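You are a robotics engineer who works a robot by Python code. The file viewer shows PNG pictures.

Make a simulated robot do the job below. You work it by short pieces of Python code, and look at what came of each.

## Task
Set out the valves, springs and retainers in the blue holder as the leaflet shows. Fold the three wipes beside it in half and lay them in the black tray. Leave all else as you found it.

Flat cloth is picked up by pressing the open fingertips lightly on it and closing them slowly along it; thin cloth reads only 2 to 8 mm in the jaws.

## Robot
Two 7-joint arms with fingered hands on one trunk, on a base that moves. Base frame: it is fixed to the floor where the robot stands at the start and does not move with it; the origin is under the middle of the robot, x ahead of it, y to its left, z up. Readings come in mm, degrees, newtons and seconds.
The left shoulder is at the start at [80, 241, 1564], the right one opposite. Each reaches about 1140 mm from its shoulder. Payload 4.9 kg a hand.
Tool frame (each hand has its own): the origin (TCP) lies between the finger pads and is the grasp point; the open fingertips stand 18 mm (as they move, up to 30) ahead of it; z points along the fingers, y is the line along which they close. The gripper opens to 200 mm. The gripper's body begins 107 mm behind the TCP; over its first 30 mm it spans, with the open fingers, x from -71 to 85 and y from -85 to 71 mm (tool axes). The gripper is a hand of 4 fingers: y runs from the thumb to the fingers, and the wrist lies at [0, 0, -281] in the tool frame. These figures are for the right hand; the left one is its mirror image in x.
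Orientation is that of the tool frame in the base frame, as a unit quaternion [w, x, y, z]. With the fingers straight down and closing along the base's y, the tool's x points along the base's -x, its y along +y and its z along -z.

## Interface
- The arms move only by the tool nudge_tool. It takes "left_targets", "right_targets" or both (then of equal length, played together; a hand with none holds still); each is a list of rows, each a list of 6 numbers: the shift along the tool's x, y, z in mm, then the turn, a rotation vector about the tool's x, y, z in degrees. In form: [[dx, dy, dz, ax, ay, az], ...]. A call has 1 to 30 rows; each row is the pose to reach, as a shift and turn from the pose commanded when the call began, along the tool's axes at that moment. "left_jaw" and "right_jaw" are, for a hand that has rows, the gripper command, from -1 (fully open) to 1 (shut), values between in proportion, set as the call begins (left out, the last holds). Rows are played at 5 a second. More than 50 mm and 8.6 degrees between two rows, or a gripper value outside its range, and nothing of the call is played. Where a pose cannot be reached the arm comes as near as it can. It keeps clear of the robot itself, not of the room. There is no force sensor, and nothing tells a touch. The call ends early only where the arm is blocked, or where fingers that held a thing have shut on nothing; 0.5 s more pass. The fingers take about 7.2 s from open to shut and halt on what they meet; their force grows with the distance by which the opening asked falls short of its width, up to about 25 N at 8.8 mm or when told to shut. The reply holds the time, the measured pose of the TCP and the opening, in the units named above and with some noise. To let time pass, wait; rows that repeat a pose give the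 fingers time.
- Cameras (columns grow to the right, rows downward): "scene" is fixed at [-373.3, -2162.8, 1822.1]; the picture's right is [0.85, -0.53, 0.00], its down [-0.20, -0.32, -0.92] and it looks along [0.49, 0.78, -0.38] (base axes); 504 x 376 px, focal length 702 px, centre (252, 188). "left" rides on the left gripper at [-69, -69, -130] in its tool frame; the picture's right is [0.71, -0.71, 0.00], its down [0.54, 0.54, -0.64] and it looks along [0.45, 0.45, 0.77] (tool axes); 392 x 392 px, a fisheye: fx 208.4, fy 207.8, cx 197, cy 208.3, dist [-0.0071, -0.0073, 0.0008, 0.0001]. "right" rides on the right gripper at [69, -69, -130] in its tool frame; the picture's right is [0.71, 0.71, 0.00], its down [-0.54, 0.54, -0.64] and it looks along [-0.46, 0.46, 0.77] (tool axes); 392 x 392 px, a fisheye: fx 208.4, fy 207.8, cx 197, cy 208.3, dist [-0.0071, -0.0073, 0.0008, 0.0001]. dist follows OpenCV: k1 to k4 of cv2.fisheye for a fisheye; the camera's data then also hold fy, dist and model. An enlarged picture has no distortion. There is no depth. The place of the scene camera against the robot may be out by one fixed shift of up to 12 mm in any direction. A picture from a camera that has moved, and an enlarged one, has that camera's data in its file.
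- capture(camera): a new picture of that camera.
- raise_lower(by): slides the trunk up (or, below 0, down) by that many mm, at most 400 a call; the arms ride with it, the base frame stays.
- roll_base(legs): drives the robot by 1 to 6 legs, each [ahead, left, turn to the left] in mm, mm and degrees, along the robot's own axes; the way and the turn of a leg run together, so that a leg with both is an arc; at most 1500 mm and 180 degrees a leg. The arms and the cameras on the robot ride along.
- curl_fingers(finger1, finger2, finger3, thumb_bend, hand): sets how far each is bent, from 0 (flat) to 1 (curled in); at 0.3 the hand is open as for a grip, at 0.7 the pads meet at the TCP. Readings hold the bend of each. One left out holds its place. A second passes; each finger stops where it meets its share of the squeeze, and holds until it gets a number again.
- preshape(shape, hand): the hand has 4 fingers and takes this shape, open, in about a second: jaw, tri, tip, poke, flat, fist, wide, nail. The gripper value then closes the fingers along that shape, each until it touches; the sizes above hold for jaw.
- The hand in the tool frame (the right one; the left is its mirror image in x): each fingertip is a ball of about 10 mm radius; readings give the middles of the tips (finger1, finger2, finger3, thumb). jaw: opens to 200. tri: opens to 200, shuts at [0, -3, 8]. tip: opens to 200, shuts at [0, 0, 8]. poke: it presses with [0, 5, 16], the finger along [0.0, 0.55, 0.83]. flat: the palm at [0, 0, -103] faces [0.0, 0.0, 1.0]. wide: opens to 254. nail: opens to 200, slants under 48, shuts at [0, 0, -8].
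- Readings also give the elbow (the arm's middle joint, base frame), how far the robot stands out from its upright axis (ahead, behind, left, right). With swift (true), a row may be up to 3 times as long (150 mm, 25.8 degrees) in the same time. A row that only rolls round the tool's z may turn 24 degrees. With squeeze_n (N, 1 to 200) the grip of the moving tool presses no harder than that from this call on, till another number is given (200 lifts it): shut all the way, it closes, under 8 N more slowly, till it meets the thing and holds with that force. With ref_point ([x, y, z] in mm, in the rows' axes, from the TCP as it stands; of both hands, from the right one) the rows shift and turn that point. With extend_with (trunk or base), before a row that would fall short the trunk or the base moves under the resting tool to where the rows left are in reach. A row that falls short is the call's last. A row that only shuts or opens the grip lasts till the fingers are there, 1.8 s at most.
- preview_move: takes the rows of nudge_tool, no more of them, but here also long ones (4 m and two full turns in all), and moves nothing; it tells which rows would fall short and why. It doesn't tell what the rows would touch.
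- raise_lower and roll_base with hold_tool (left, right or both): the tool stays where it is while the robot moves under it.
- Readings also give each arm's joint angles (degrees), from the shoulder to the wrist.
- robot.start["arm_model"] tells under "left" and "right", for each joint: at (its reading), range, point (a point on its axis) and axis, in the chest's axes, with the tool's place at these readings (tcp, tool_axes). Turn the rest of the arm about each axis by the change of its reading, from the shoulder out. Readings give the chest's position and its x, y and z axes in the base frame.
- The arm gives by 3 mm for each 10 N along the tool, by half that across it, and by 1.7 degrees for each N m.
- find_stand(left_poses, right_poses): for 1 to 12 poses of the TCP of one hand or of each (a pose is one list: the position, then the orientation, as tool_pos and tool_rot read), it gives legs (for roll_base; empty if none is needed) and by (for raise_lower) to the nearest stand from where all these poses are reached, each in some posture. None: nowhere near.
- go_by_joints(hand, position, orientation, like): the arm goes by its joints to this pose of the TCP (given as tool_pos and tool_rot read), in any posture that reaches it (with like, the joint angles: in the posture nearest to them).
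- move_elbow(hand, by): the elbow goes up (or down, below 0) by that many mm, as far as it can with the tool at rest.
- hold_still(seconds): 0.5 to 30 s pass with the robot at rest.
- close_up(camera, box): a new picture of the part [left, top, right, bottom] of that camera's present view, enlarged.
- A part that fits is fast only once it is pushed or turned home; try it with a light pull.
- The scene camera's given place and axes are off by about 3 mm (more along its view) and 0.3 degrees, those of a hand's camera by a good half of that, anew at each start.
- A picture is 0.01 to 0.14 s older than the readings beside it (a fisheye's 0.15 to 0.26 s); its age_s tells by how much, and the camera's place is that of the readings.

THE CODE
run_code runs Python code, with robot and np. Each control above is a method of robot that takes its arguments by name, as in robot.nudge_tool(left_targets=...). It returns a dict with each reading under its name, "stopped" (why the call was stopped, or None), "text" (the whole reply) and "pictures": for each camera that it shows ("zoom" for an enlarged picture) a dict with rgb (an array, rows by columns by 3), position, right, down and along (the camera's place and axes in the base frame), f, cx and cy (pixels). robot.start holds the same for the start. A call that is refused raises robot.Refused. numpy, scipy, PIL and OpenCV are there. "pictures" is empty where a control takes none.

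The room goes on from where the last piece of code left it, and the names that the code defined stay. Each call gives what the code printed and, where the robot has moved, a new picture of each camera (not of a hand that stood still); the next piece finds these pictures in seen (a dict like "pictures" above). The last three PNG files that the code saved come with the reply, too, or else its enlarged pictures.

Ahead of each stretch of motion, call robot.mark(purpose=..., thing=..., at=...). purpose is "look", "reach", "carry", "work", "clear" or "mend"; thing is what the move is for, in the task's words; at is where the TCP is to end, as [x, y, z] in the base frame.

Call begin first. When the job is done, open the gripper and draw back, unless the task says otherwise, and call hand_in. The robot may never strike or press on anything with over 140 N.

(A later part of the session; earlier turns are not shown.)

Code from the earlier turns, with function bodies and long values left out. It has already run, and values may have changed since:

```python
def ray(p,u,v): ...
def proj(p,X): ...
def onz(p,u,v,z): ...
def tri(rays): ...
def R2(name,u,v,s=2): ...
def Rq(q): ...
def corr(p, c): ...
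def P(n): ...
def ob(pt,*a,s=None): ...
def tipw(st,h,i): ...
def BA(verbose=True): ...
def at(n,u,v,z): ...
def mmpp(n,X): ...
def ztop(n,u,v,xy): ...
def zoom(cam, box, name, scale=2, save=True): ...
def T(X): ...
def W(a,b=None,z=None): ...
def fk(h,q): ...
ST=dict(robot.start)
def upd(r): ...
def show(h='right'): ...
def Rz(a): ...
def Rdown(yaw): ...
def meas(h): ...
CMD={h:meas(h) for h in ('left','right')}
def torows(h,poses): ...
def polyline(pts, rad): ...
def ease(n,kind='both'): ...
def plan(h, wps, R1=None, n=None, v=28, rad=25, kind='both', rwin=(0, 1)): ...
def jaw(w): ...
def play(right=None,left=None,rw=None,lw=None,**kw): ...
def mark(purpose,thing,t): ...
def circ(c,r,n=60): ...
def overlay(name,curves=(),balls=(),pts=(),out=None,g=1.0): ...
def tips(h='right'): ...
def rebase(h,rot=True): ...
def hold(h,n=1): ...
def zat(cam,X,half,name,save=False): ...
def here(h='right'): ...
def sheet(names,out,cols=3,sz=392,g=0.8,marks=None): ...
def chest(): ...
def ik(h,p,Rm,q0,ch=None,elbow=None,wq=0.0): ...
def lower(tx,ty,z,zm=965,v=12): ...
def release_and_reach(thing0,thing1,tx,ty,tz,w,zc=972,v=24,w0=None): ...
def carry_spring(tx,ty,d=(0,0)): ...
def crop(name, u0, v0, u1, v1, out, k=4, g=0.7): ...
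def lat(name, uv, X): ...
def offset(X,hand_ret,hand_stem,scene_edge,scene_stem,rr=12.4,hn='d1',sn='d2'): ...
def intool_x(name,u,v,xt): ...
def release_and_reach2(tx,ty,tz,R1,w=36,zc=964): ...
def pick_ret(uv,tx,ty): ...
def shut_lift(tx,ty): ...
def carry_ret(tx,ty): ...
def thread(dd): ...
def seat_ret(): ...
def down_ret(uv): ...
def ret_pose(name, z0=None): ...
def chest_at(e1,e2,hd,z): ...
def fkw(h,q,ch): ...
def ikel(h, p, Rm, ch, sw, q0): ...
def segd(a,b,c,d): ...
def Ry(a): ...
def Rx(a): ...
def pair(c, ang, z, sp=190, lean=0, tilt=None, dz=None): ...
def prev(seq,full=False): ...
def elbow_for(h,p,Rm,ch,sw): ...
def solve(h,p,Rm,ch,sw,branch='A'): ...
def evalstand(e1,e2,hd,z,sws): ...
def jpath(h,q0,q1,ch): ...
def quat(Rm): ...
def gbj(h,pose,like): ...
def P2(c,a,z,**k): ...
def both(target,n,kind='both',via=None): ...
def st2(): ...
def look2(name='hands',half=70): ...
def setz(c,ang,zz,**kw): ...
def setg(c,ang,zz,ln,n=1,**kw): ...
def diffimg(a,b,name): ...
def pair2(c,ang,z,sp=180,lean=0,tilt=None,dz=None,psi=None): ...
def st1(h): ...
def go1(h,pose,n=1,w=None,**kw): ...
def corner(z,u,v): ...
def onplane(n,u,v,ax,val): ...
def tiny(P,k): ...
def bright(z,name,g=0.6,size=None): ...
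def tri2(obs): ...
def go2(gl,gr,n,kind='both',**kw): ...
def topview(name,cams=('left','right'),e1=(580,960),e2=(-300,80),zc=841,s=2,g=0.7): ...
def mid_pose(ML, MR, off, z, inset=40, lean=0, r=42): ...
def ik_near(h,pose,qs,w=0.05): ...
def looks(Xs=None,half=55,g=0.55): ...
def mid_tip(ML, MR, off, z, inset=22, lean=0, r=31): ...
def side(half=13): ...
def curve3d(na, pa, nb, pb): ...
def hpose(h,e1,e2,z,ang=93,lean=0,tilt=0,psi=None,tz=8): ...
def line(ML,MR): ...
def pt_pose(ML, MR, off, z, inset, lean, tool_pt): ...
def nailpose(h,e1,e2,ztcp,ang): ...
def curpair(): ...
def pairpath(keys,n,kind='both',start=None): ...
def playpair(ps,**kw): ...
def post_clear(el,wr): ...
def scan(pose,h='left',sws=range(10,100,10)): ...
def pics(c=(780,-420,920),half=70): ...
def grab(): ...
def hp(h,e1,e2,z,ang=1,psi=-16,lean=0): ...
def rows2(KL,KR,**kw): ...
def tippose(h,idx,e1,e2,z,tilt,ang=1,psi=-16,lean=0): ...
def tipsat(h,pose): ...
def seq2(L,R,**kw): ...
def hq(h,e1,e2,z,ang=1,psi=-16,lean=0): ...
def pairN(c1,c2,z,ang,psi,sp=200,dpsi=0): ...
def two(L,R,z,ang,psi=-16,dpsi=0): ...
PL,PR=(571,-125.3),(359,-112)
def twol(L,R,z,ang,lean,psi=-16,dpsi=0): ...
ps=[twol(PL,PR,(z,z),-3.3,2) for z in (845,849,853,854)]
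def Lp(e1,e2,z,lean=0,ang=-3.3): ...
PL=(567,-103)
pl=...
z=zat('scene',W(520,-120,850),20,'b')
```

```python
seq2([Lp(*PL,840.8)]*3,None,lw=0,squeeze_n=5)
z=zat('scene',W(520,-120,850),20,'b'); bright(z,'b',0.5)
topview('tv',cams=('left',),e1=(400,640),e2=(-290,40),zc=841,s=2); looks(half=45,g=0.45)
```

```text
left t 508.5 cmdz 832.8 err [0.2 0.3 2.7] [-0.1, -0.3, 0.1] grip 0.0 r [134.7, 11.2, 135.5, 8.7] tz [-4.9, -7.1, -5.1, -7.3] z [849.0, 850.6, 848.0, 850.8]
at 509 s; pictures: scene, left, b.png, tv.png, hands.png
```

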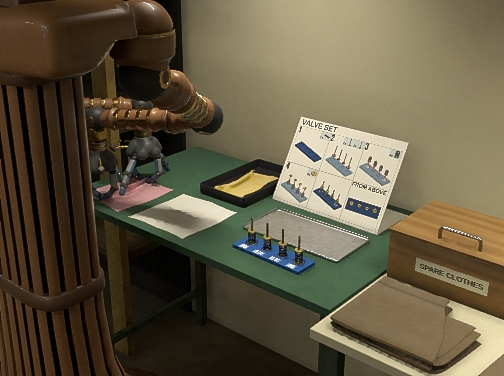

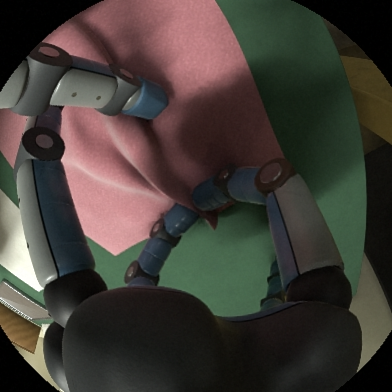

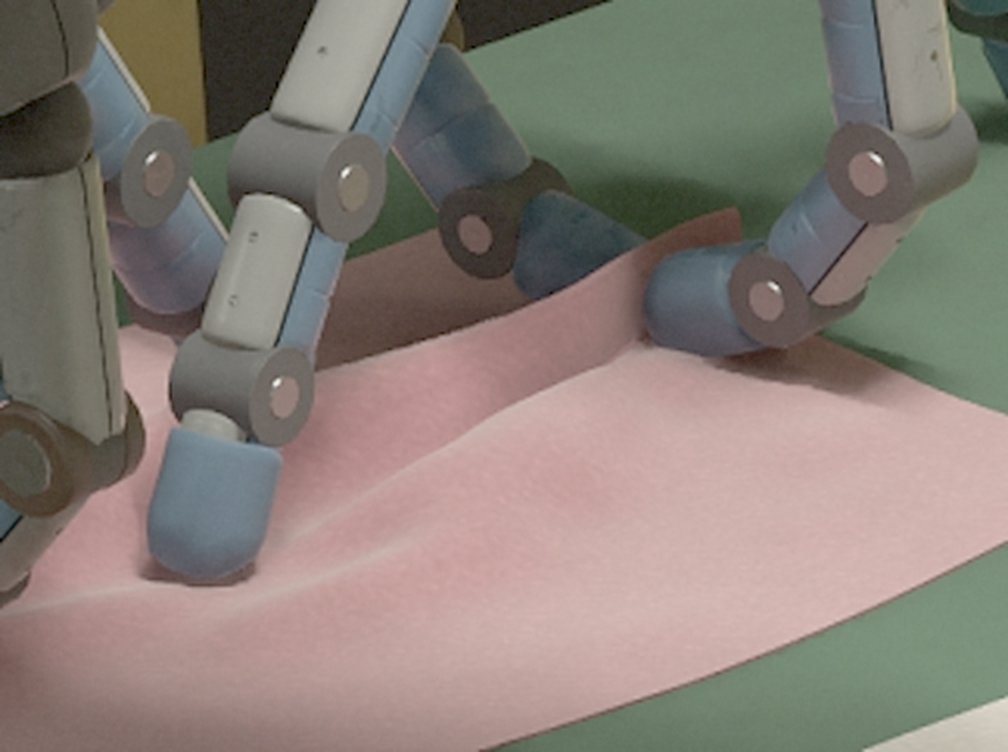

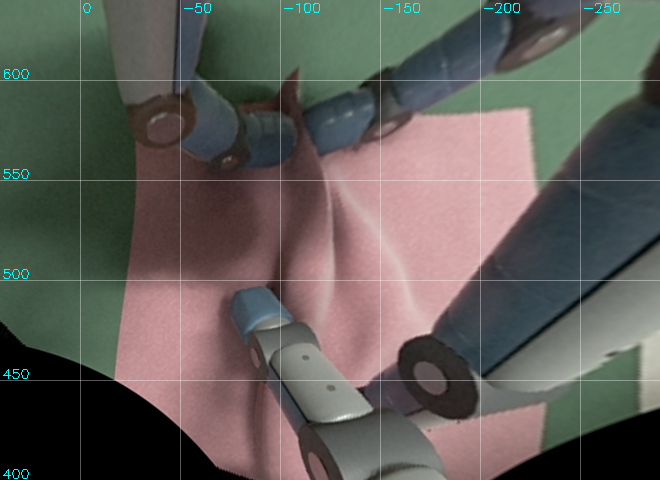

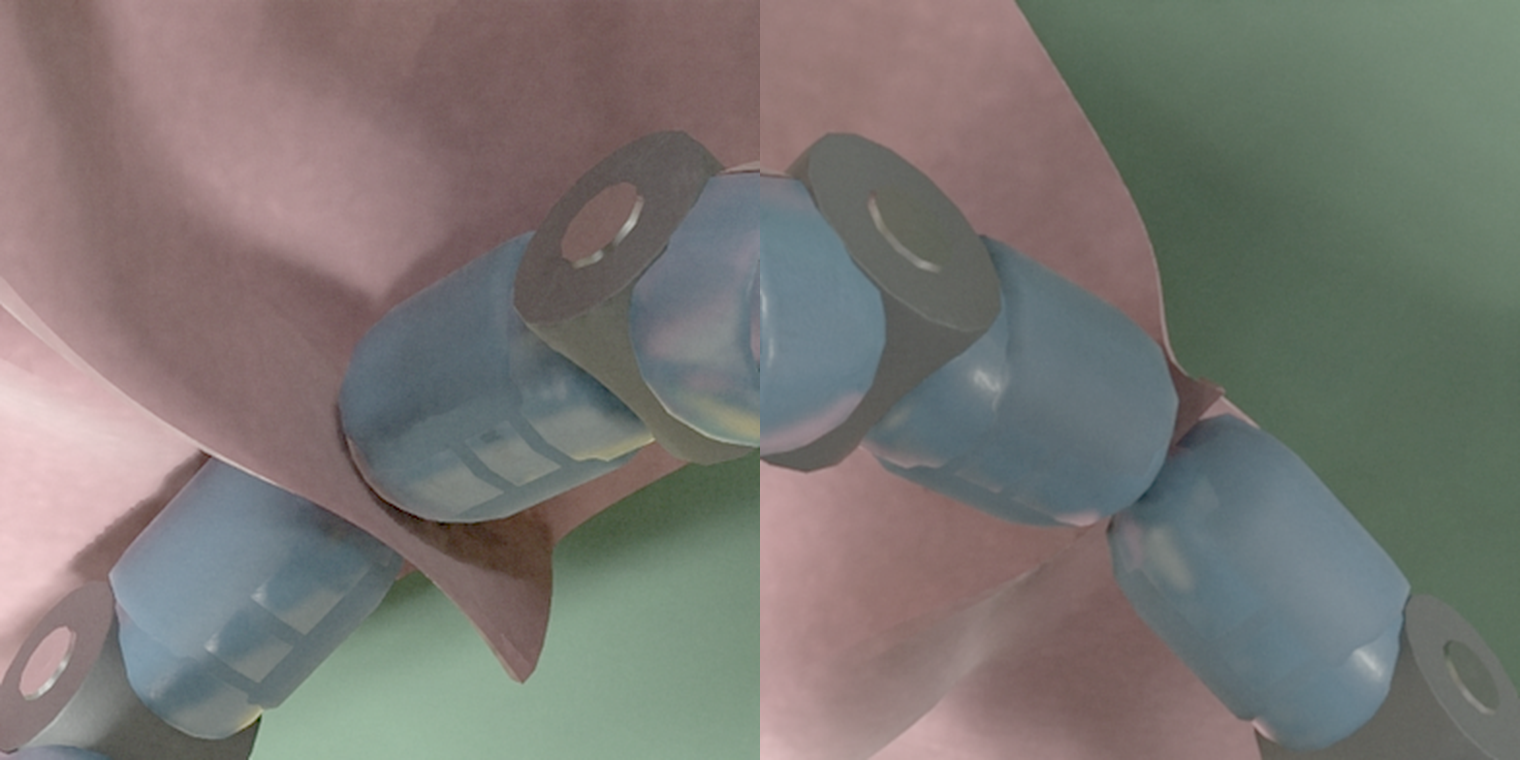

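```python
ch=chest(); print(T(ST['left_elbow']),ST['left_joint angles'],ST['right_joint angles'],scan(CMD['left'],sws=(60,70,80)))
def curpair():
    l=T(CMD['left'][0]); r=T(CMD['right'][0]); d=l-r; ang=np.degrees(np.arctan2(d[1],d[0]))
    x=T(CMD['left'][0]+CMD['left'][1][:,0]*100)-l; psi=(ang-np.degrees(np.arctan2(x[1],x[0]))+180)%360-180
    return np.array([(l[0]+r[0])/2,(l[1]+r[1])/2,(l[2]+r[2])/2,ang,psi,np.hypot(d[0],d[1])])
print(curpair())
keys=[(463,-108,900,2,-13,211),(470,-125,960,1,-16,212),(505,-215,992,1,-16,212),(590,-320,1005,1,-16,212),(690,-365,1015,1,-16,212)]
ps=pairpath(keys,16)
for p in ps[3:]: print(T(p['left'][0]).round(0),scan(p['left'],sws=(60,70,80)))
print(prev(ps))
```

```text
[ 244.4  155.5 1168. ] [75.7, 58.7, -108.6, 113.6, 54.2, -87.6, -33.5] [-18.1, 61.6, -96.4, 90.3, 61.1, -82.5, 9.0] L=541 60:j6=92,e2=126,z=1110,cl=130 | 70:j6=86,e2=156,z=1155,cl=120 | 80:j6=79,e2=177,z=1203,cl=110
[ 463.  -107.5  847.4    2.5  -10.2  208.2]
[ 569. -106.  916.] L=507 60:j6=99,e2=140,z=1133,cl=124 | 70:j6=92,e2=170,z=1183,cl=114 | 80:j6=85,e2=190,z=1237,cl=105
[ 574. -118.  952.] L=495 60:j6=102,e2=142,z=1146,cl=124 | 70:j6=95,e2=171,z=1199,cl=113 | 80:j6=87,e2=190,z=1254,cl=104
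[ 582. -141.  972.] L=493 60:j6=104,e2=136,z=1155,cl=127 | 70:j6=96,e2=164,z=1208,cl=114 | 80:j6=89,e2=182,z=1264,cl=104
[ 598. -183.  986.] L=501 60:j6=105,e2=117,z=1163,cl=129 | 70:j6=97,e2=143,z=1216,cl=113 | 80:j6=89,e2=159,z=1272,cl=100
[ 618. -225.  994.] L=519 60:j6=105,e2=91,z=1169,cl=125 | 70:j6=97,e2=115,z=1222,cl=106 | 80:j6=90,e2=130,z=1278,cl=92
[ 643. -264.  999.] L=546 60:j6=104,e2=61,z=1177,cl=118 | 70:j6=97,e2=84,z=1228,cl=97 | 80:j6=90,e2=97,z=1283,cl=81
[ 672. -298. 1002.] L=579 60:j6=104,e2=30,z=1186,cl=112 | 70:j6=97,e2=51,z=1235,cl=90 | 80:j6=90,e2=63,z=1287,cl=73
[ 701. -322. 1006.] L=611 60:j6=103,e2=3,z=1195,cl=109 | 70:j6=96,e2=22,z=1242,cl=86 | 80:j6=89,e2=34,z=1292,cl=69
[ 731. -339. 1009.] L=642 60:j6=102,e2=-21,z=1205,cl=111 | 70:j6=96,e2=-2,z=1249,cl=88 | 80:j6=89,e2=8,z=1297,cl=73
[ 757. -351. 1012.] L=670 60:j6=101,e2=-42,z=1214,cl=120 | 70:j6=95,e2=-24,z=1256,cl=99 | 80:j6=89,e2=-14,z=1301,cl=85
[ 778. -358. 1013.] L=691 60:j6=100,e2=-57,z=1222,cl=130 | 70:j6=95,e2=-41,z=1262,cl=111 | 80:j6=89,e2=-31,z=1305,cl=99
[ 791. -362. 1015.] L=705 60:j6=100,e2=-67,z=1227,cl=138 | 70:j6=94,e2=-51,z=1266,cl=119 | 80:j6=88,e2=-42,z=1307,cl=108
[ 796. -363. 1015.] L=710 60:j6=99,e2=-71,z=1229,cl=141 | 70:j6=94,e2=-55,z=1267,cl=122 | 80:j6=88,e2=-46,z=1308,cl=111
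every row is in reach
at 513 s; pictures: scene
```

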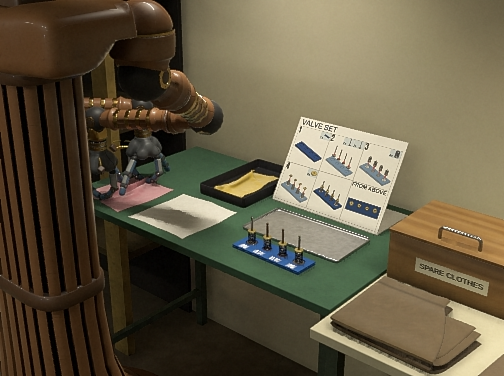

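```python
mark('carry','pink wipe',(772,-440,880))
keys=[(463,-108,900,2,-12,210),(467,-118,950,1,-14,212),(480,-155,988,1,-14,212)]
ps=pairpath(keys,14)
for i,p in enumerate(ps):
    o=6.6*max(0,1-(i+1)/5); p['left']=(p['left'][0]-[0,0,o],p['left'][1]); p['right']=(p['right'][0]+[0,0,o],p['right'][1])
print([round(T(p['left'][0])[2]) for p in ps])
playpair(ps); print(T(ST['left_elbow']),ST['left_joint angles']); pics(c=(480,-150,920),half=50)
```

```text
[844, 851, 862, 876, 892, 909, 927, 944, 958, 969, 978, 983, 987, 988]
  left t 516.1 cmdz 980.0 err [ 0.6  0.6 -0.5] [-0.2, -0.1, -0.1] grip 0.0 r [120.5, 11.2, 120.6, 8.6] tz [3.8, -7.1, 3.8, -6.3] z [983.8, 994.6, 983.6, 993.8]
  right t 516.1 cmdz 980.0 err [ 0.  -0.2  0.5] [-0.0, 0.1, -0.1] grip 0.0 r [121.8, 10.1, 130.3, 10.2] tz [3.4, -6.3, 0.1, -5.6] z [985.3, 994.8, 988.1, 994.1]
[ 313.9  158.8 1226. ] [66.6, 65.9, -95.1, 122.1, 66.7, -98.3, -20.2]
at 516 s; pictures: scene, right, left, sc.png, hands.png
```

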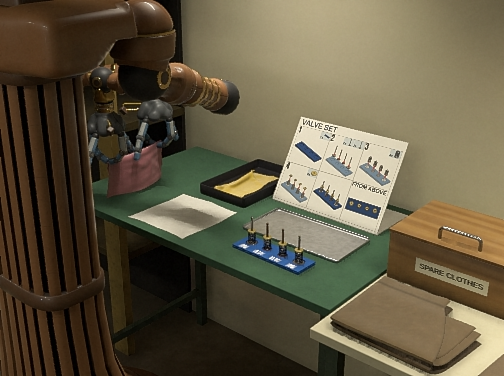

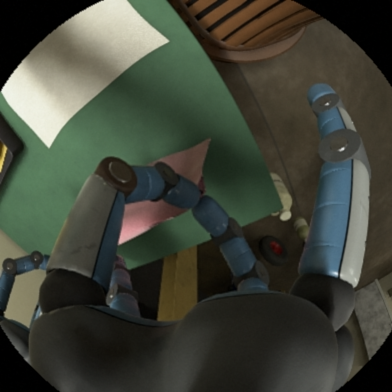

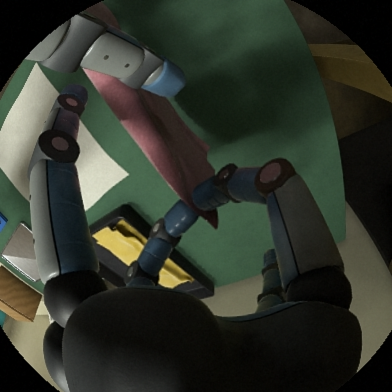

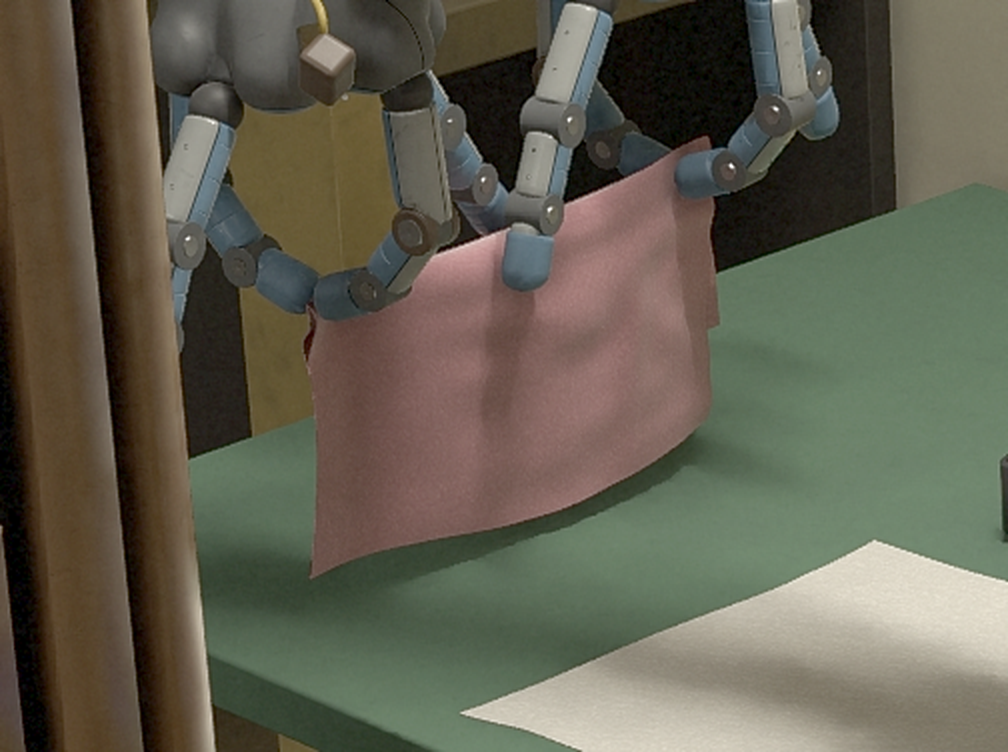

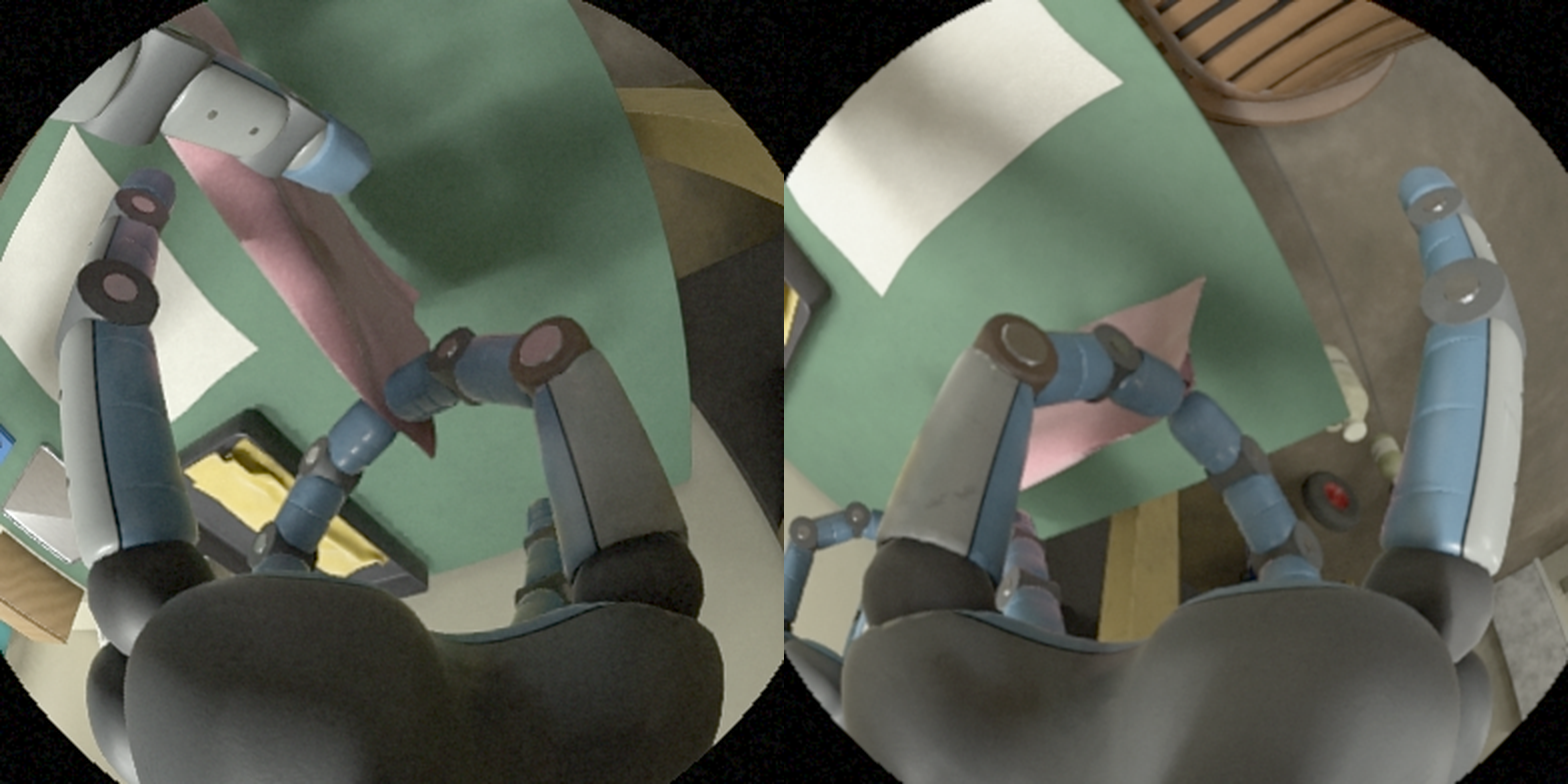

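```python
grab()
print('near long',tri2([('a',310,578),('R',1203-784,278)]))
print('far long',tri2([('a',708,418),('L',418,297)]))
for e in (-145,-150,-155,-160): print('far short',onplane('a',719,324,1,e))
print(T(CMD['left'][0]),T(CMD['right'][0]))
z=zat('left',CMD['left'][0]+np.array([0,0,-70]),50,'c'); bright(z,'c',0.4)
z=zat('right',CMD['right'][0]+np.array([0,0,-70]),40,'d'); bright(z,'d',0.6)
p,Rm=CMD['left']; r=go1('left',(p+np.array([0,0,3.]),Rm),squeeze_n=14); st1('left')
r=upd(robot.curl_fingers(finger3=0.5,hand='left')); st1('left'); print(ST['left_bend'])
```

```text
near long (array([ 362. , -148.1,  856.1]), [2.7, 2.7])
far long (array([ 604.8, -145.8,  860.5]), [1.5, 1.5])
far short [ 617. -145.  906.]
far short [ 613. -150.  909.]
far short [ 609. -155.  911.]
far short [ 604. -160.  914.]
[ 586.  -153.2  988. ] [ 374.  -156.8  988. ]
  left t 521.6 cmdz 983.0 err [ 0.   0.3 -0.5] [-0.3, -0.1, -0.1] grip 0.0 r [118.5, 11.2, 119.0, 8.7] tz [5.2, -7.1, 5.4, -6.2] z [985.5, 997.7, 984.9, 996.6]
  left t 522.9 cmdz 983.0 err [ 0.2  0.4 -0.5] [-0.3, -0.1, -0.1] grip 102.3 r [116.1, 11.2, 89.7, 8.7] tz [6.0, -7.1, 14.6, -6.2] z [984.7, 997.7, 975.8, 996.6]
[0.26, 0.74, 0.37, 0.65]
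at 523 s; pictures: scene, left, c.png, d.png
```

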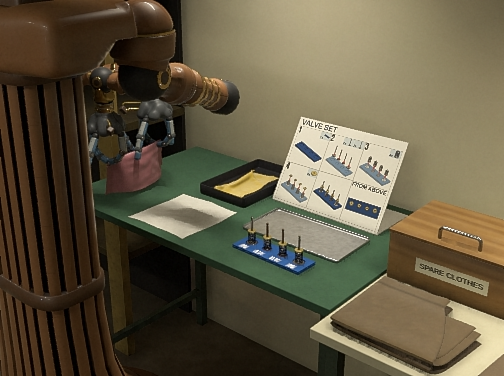

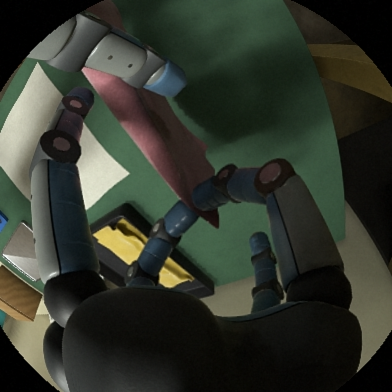

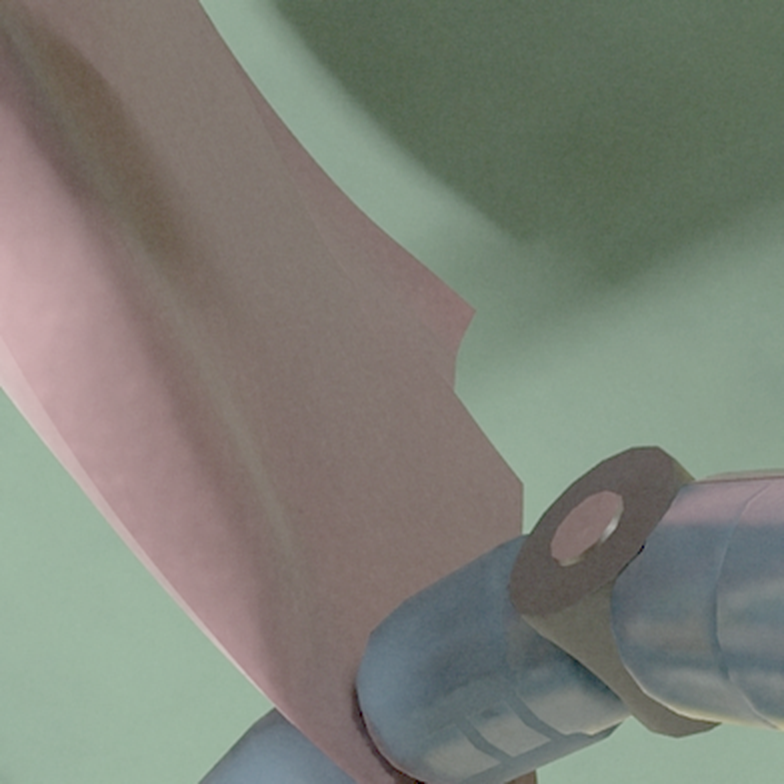

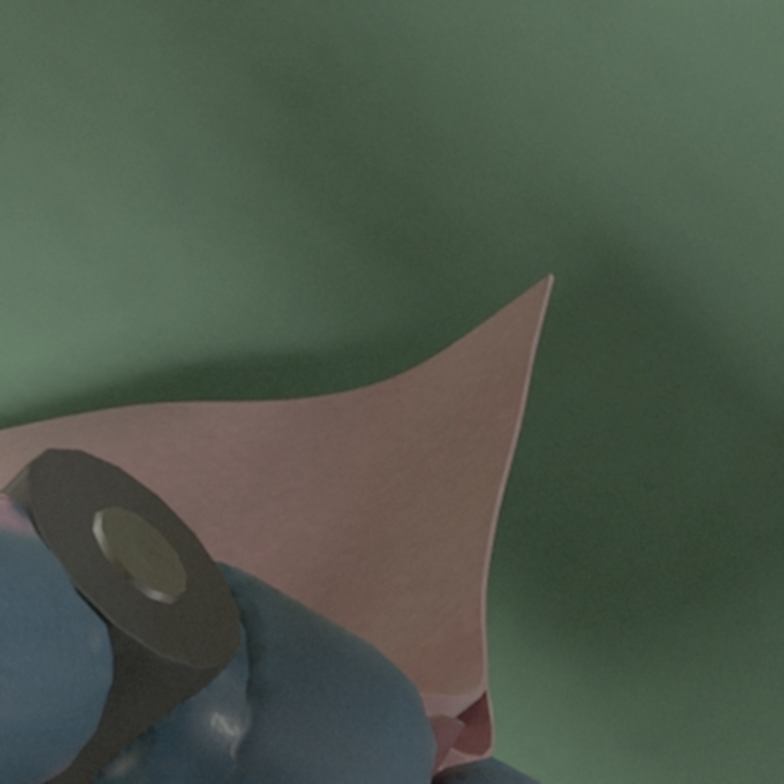

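```python
keys=[(510,-222,998,1,-14,212),(590,-318,1012,1,-14,212),(690,-360,1022,1,-14,212),(768,-366,1020,1,-14,212)]
ps=pairpath(keys,18); print(prev(ps))
print([np.round(np.linalg.norm(b['left'][0]-a['left'][0])) for a,b in zip(ps,ps[1:])])
playpair(ps); print(T(ST['left_elbow']),ST['left_joint angles'],ST['left_bend']); pics(c=(770,-380,920),half=50)
```

```text
every row is in reach
[np.float64(9.0), np.float64(14.0), np.float64(19.0), np.float64(24.0), np.float64(28.0), np.float64(32.0), np.float64(34.0), np.float64(33.0), np.float64(32.0), np.float64(34.0), np.float64(31.0), np.float64(27.0), np.float64(24.0), np.float64(19.0), np.float64(14.0), np.float64(9.0), np.float64(3.0)]
  left t 531.4 cmdz 1012.0 err [-0.1  0.4 -0.4] [-0.2, -0.1, -0.1] grip 102.4 r [116.1, 12.4, 59.4, 6.4] tz [6.0, -6.5, 7.8, -7.4] z [1013.7, 1026.1, 1011.7, 1027.0]
  right t 531.4 cmdz 1012.0 err [-0.3 -0.5 -0.2] [0.1, 0.0, -0.1] grip 0.0 r [121.8, 10.1, 130.3, 10.2] tz [3.4, -6.3, 0.1, -5.6] z [1016.5, 1026.1, 1019.6, 1025.4]
[ 540.3 -106.7 1299. ] [17.3, 74.3, -78.5, 63.1, 70.7, -92.4, -31.4] [0.26, 0.74, 0.5, 0.64]
at 532 s; pictures: scene, right, left, sc.png, hands.png
```

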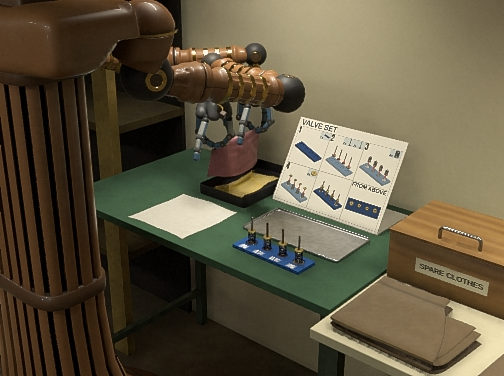

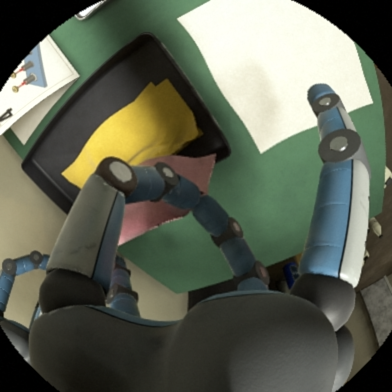

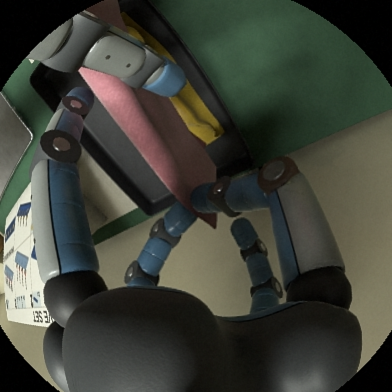

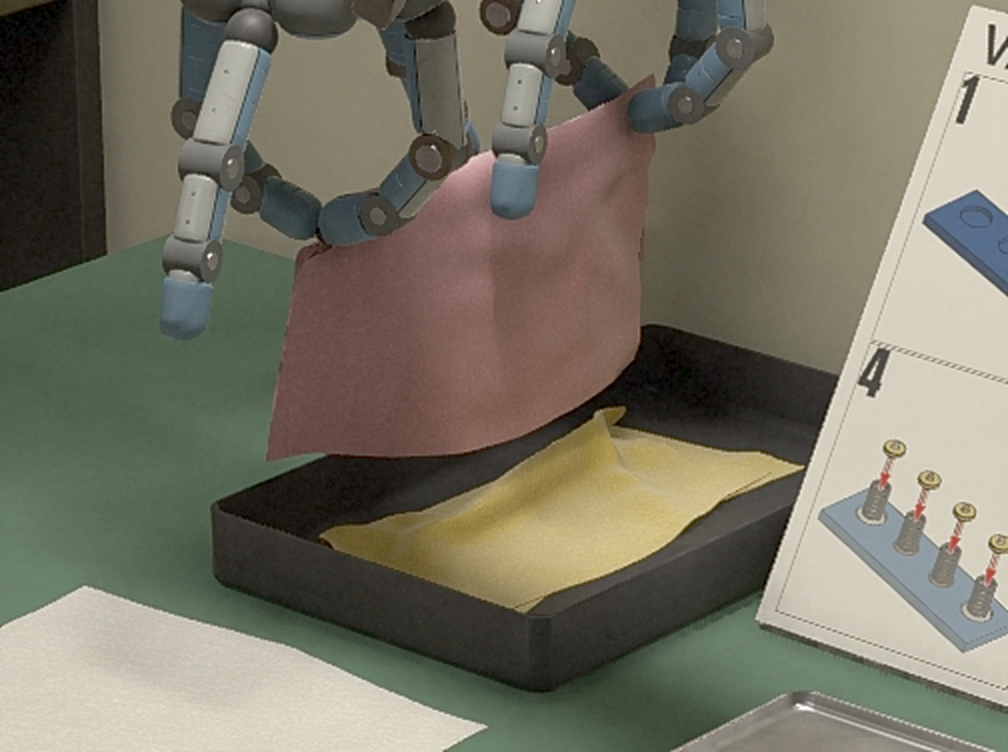

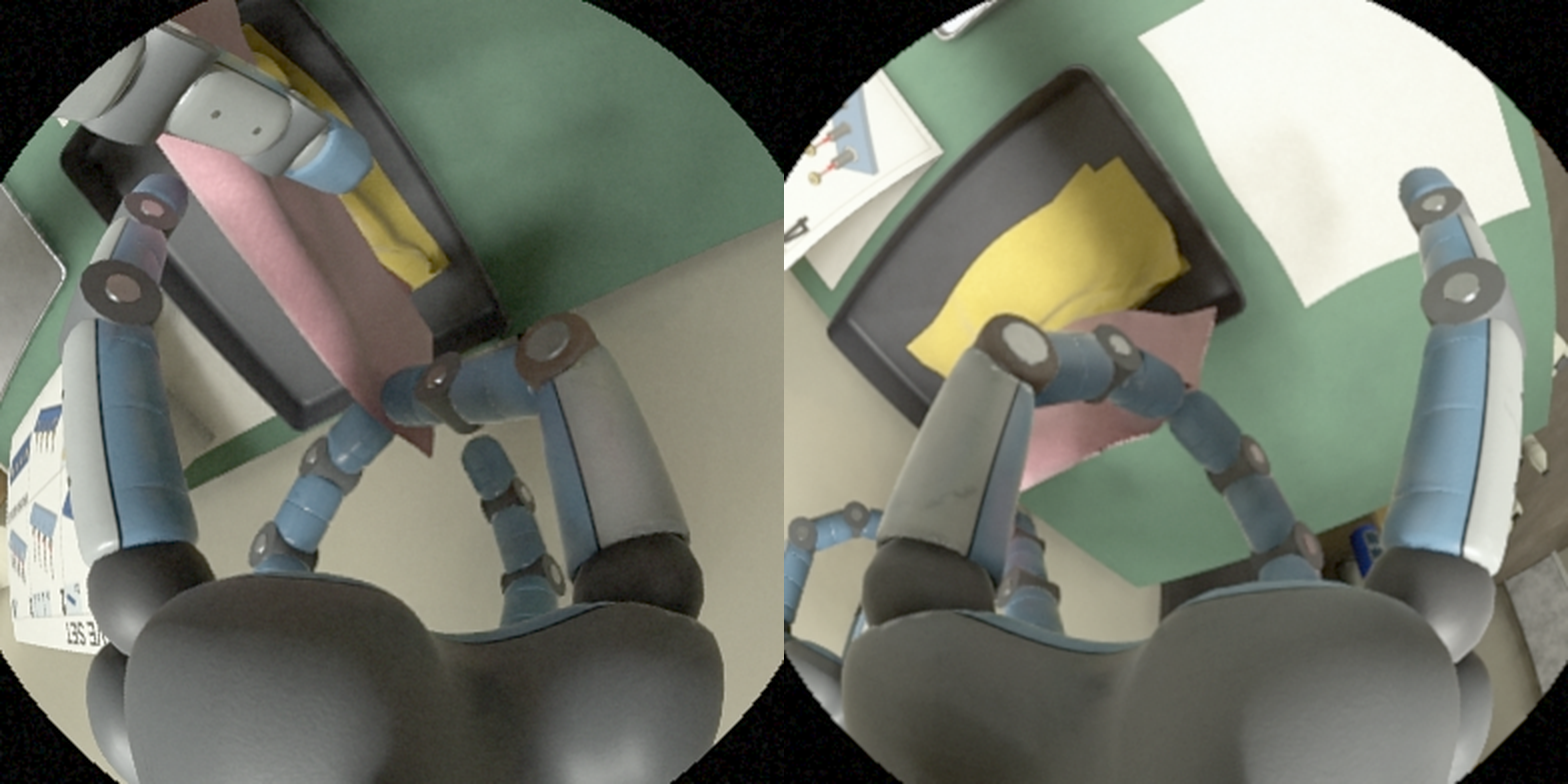

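```python
grab()
print('near long',tri2([('a',267,461),('R',1216-784,307)]))
print('far long',tri2([('a',638,358),('L',413,292)]))
print('far short',tri2([('a',641,252),('L',433,340)]))
print('yellow peak',tri2([('a',608,408),('L',432,268)]),'yellow near',tri2([('a',330,526),('R',1180-784,258)]))
print(T(CMD['left'][0]),T(CMD['right'][0]))
z=zat('scene',W(660,-365,960),22,'b'); bright(z,'b',0.5)
z=zat('left',CMD['right'][0]+np.array([0,0,-100]),35,'c'); bright(z,'c',0.5)
z=zat('right',CMD['right'][0]+np.array([0,0,-70]),40,'d'); bright(z,'d',0.6)
```

```text
near long (array([ 649.3, -342. ,  901.9]), [1.3, 1.3])
far long (array([ 889.2, -359.2,  888.9]), [2.1, 2.1])
far short (array([ 899.6, -353.6,  941.1]), [0.5, 0.5])
yellow peak (array([ 889. , -341.7,  858.7]), [0.2, 0.2]) yellow near (array([ 657. , -374.8,  875.7]), [1.3, 1.3])
[ 874.  -364.2 1020. ] [ 662.  -367.8 1020. ]
at 532 s; pictures: b.png, c.png, d.png
```

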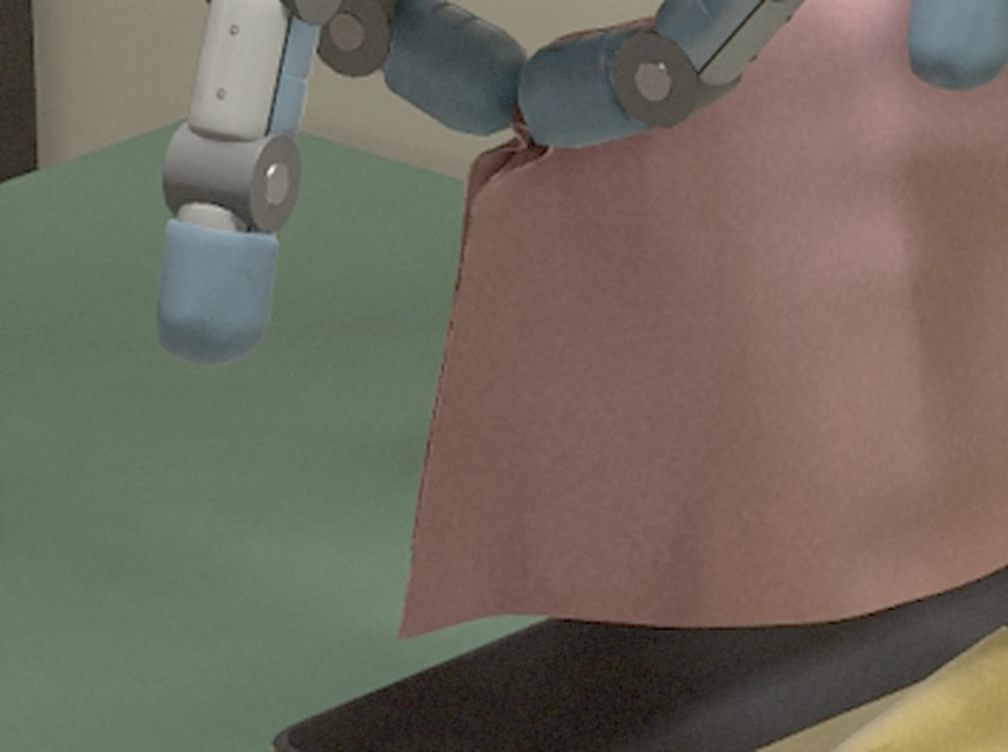

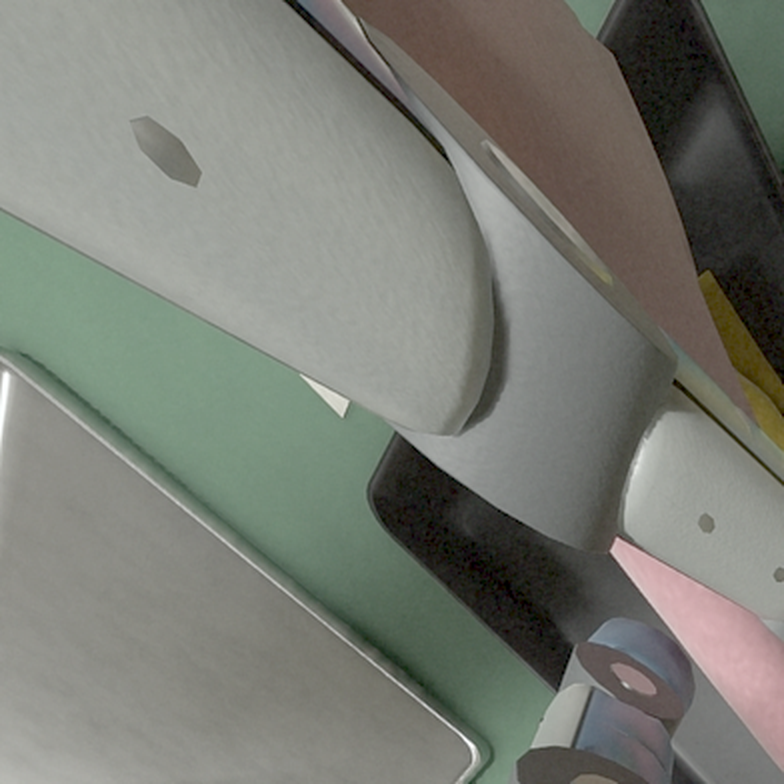

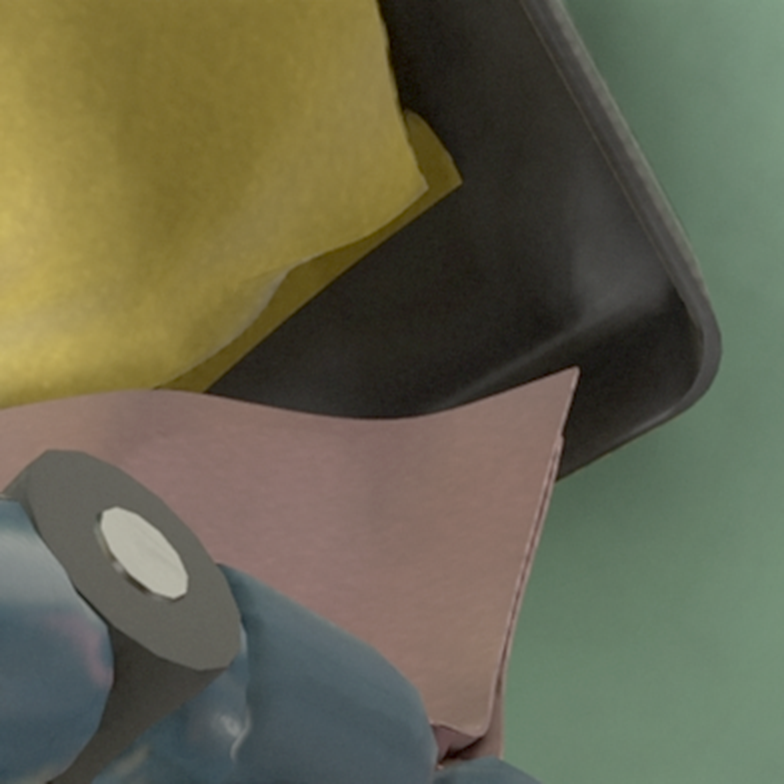

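```python
def pairE(far,near,e1L=877,sp=211,psi=-14):
    de2=far[0]-near[0]; dz=far[1]-near[1]; de1=np.sqrt(sp*sp-de2*de2-dz*dz); ang=np.degrees(np.arctan2(de2,de1))
    return {'left':hq('left',e1L,far[0],far[1],ang,psi),'right':hq('right',e1L-de1,near[0],near[1],ang,psi)}
K=[((-366,1017),(-370,1018)),((-371,1006),(-380,1009)),((-376,993),(-391,998)),((-379,982),(-399,988)),((-390,974),(-410,981)),((-408,965),(-424,974)),((-420,957),(-430,969)),((-417,949),(-426,965)),((-402,942),(-414,960)),((-389,936),(-406,955)),((-384,930),(-404,949)),((-385,923),(-406,942))]
ps=[pairE(a,b,e1L=min(877,875+i)) for i,(a,b) in enumerate(K)]
t=prev(ps); print(t)
if t.startswith('every'): playpair(ps); pics(c=(770,-400,900),half=42)
```

```text
every row is in reach
  left t 535.2 cmdz 915.0 err [ 0.3 -0.5 -0.4] [-0.0, 0.1, 0.3] grip 102.4 r [116.1, 12.4, 59.4, 6.4] tz [6.0, -6.5, 7.8, -7.4] z [916.4, 929.1, 914.9, 930.0]
  right t 535.2 cmdz 934.0 err [ 0.2 -0.6 -0.3] [-0.1, -0.1, -0.0] grip 0.0 r [121.8, 10.1, 130.3, 10.2] tz [3.4, -6.3, 0.1, -5.6] z [938.0, 948.0, 941.9, 947.3]
at 536 s; pictures: scene, right, left, sc.png, hands.png
```

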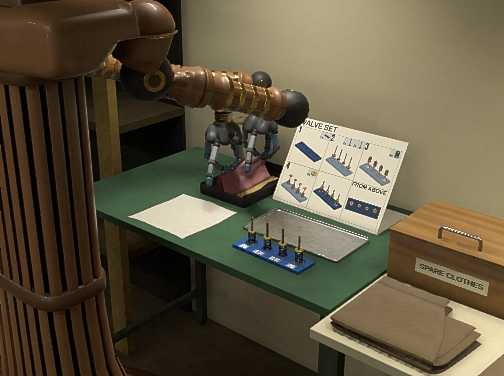

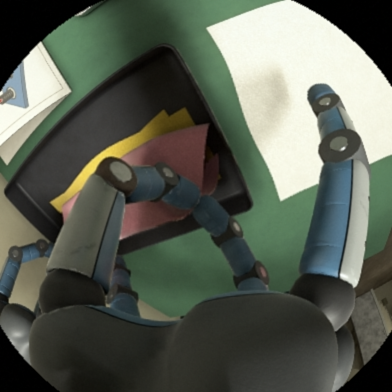

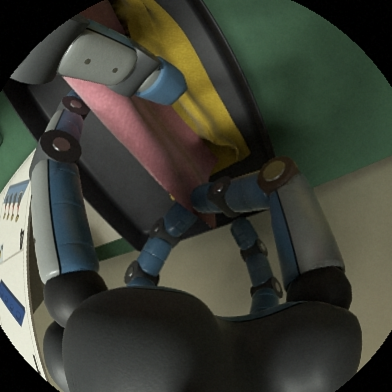

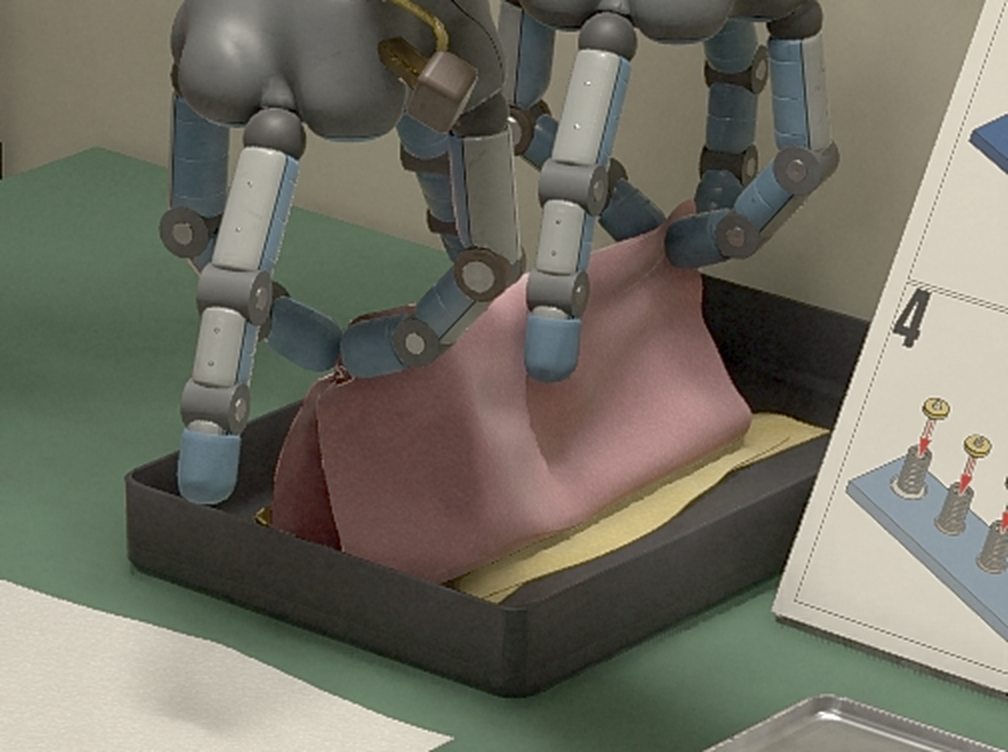

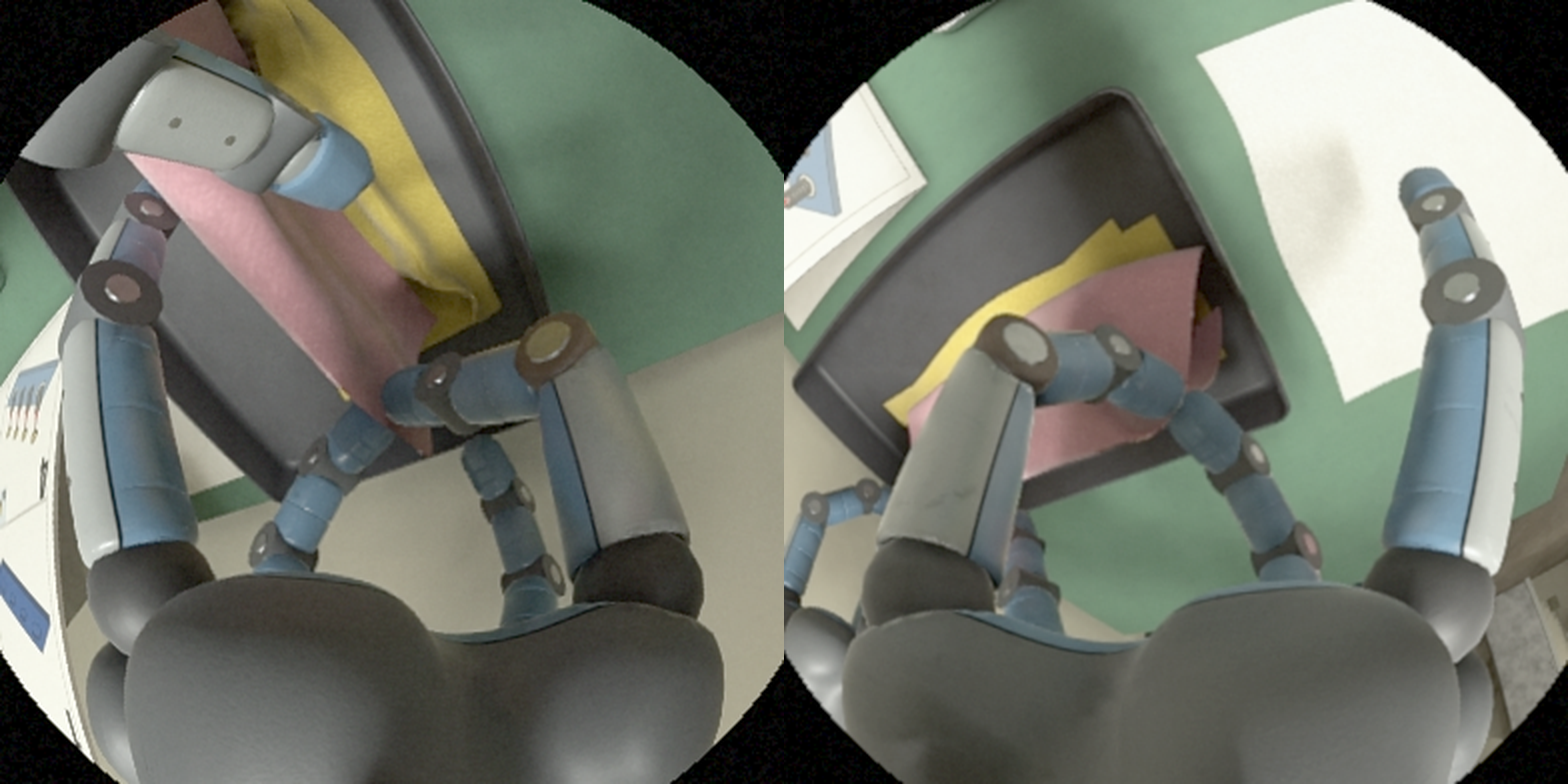

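```python
z=zat('left',W(885,-380,860),35,'c'); bright(z,'c',0.45)
z=zat('right',W(655,-390,865),40,'d'); bright(z,'d',0.5)
z=zat('scene',W(655,-390,890),16,'b'); bright(z,'b',0.5)
```

```text
at 540 s; pictures: c.png, d.png, b.png
```

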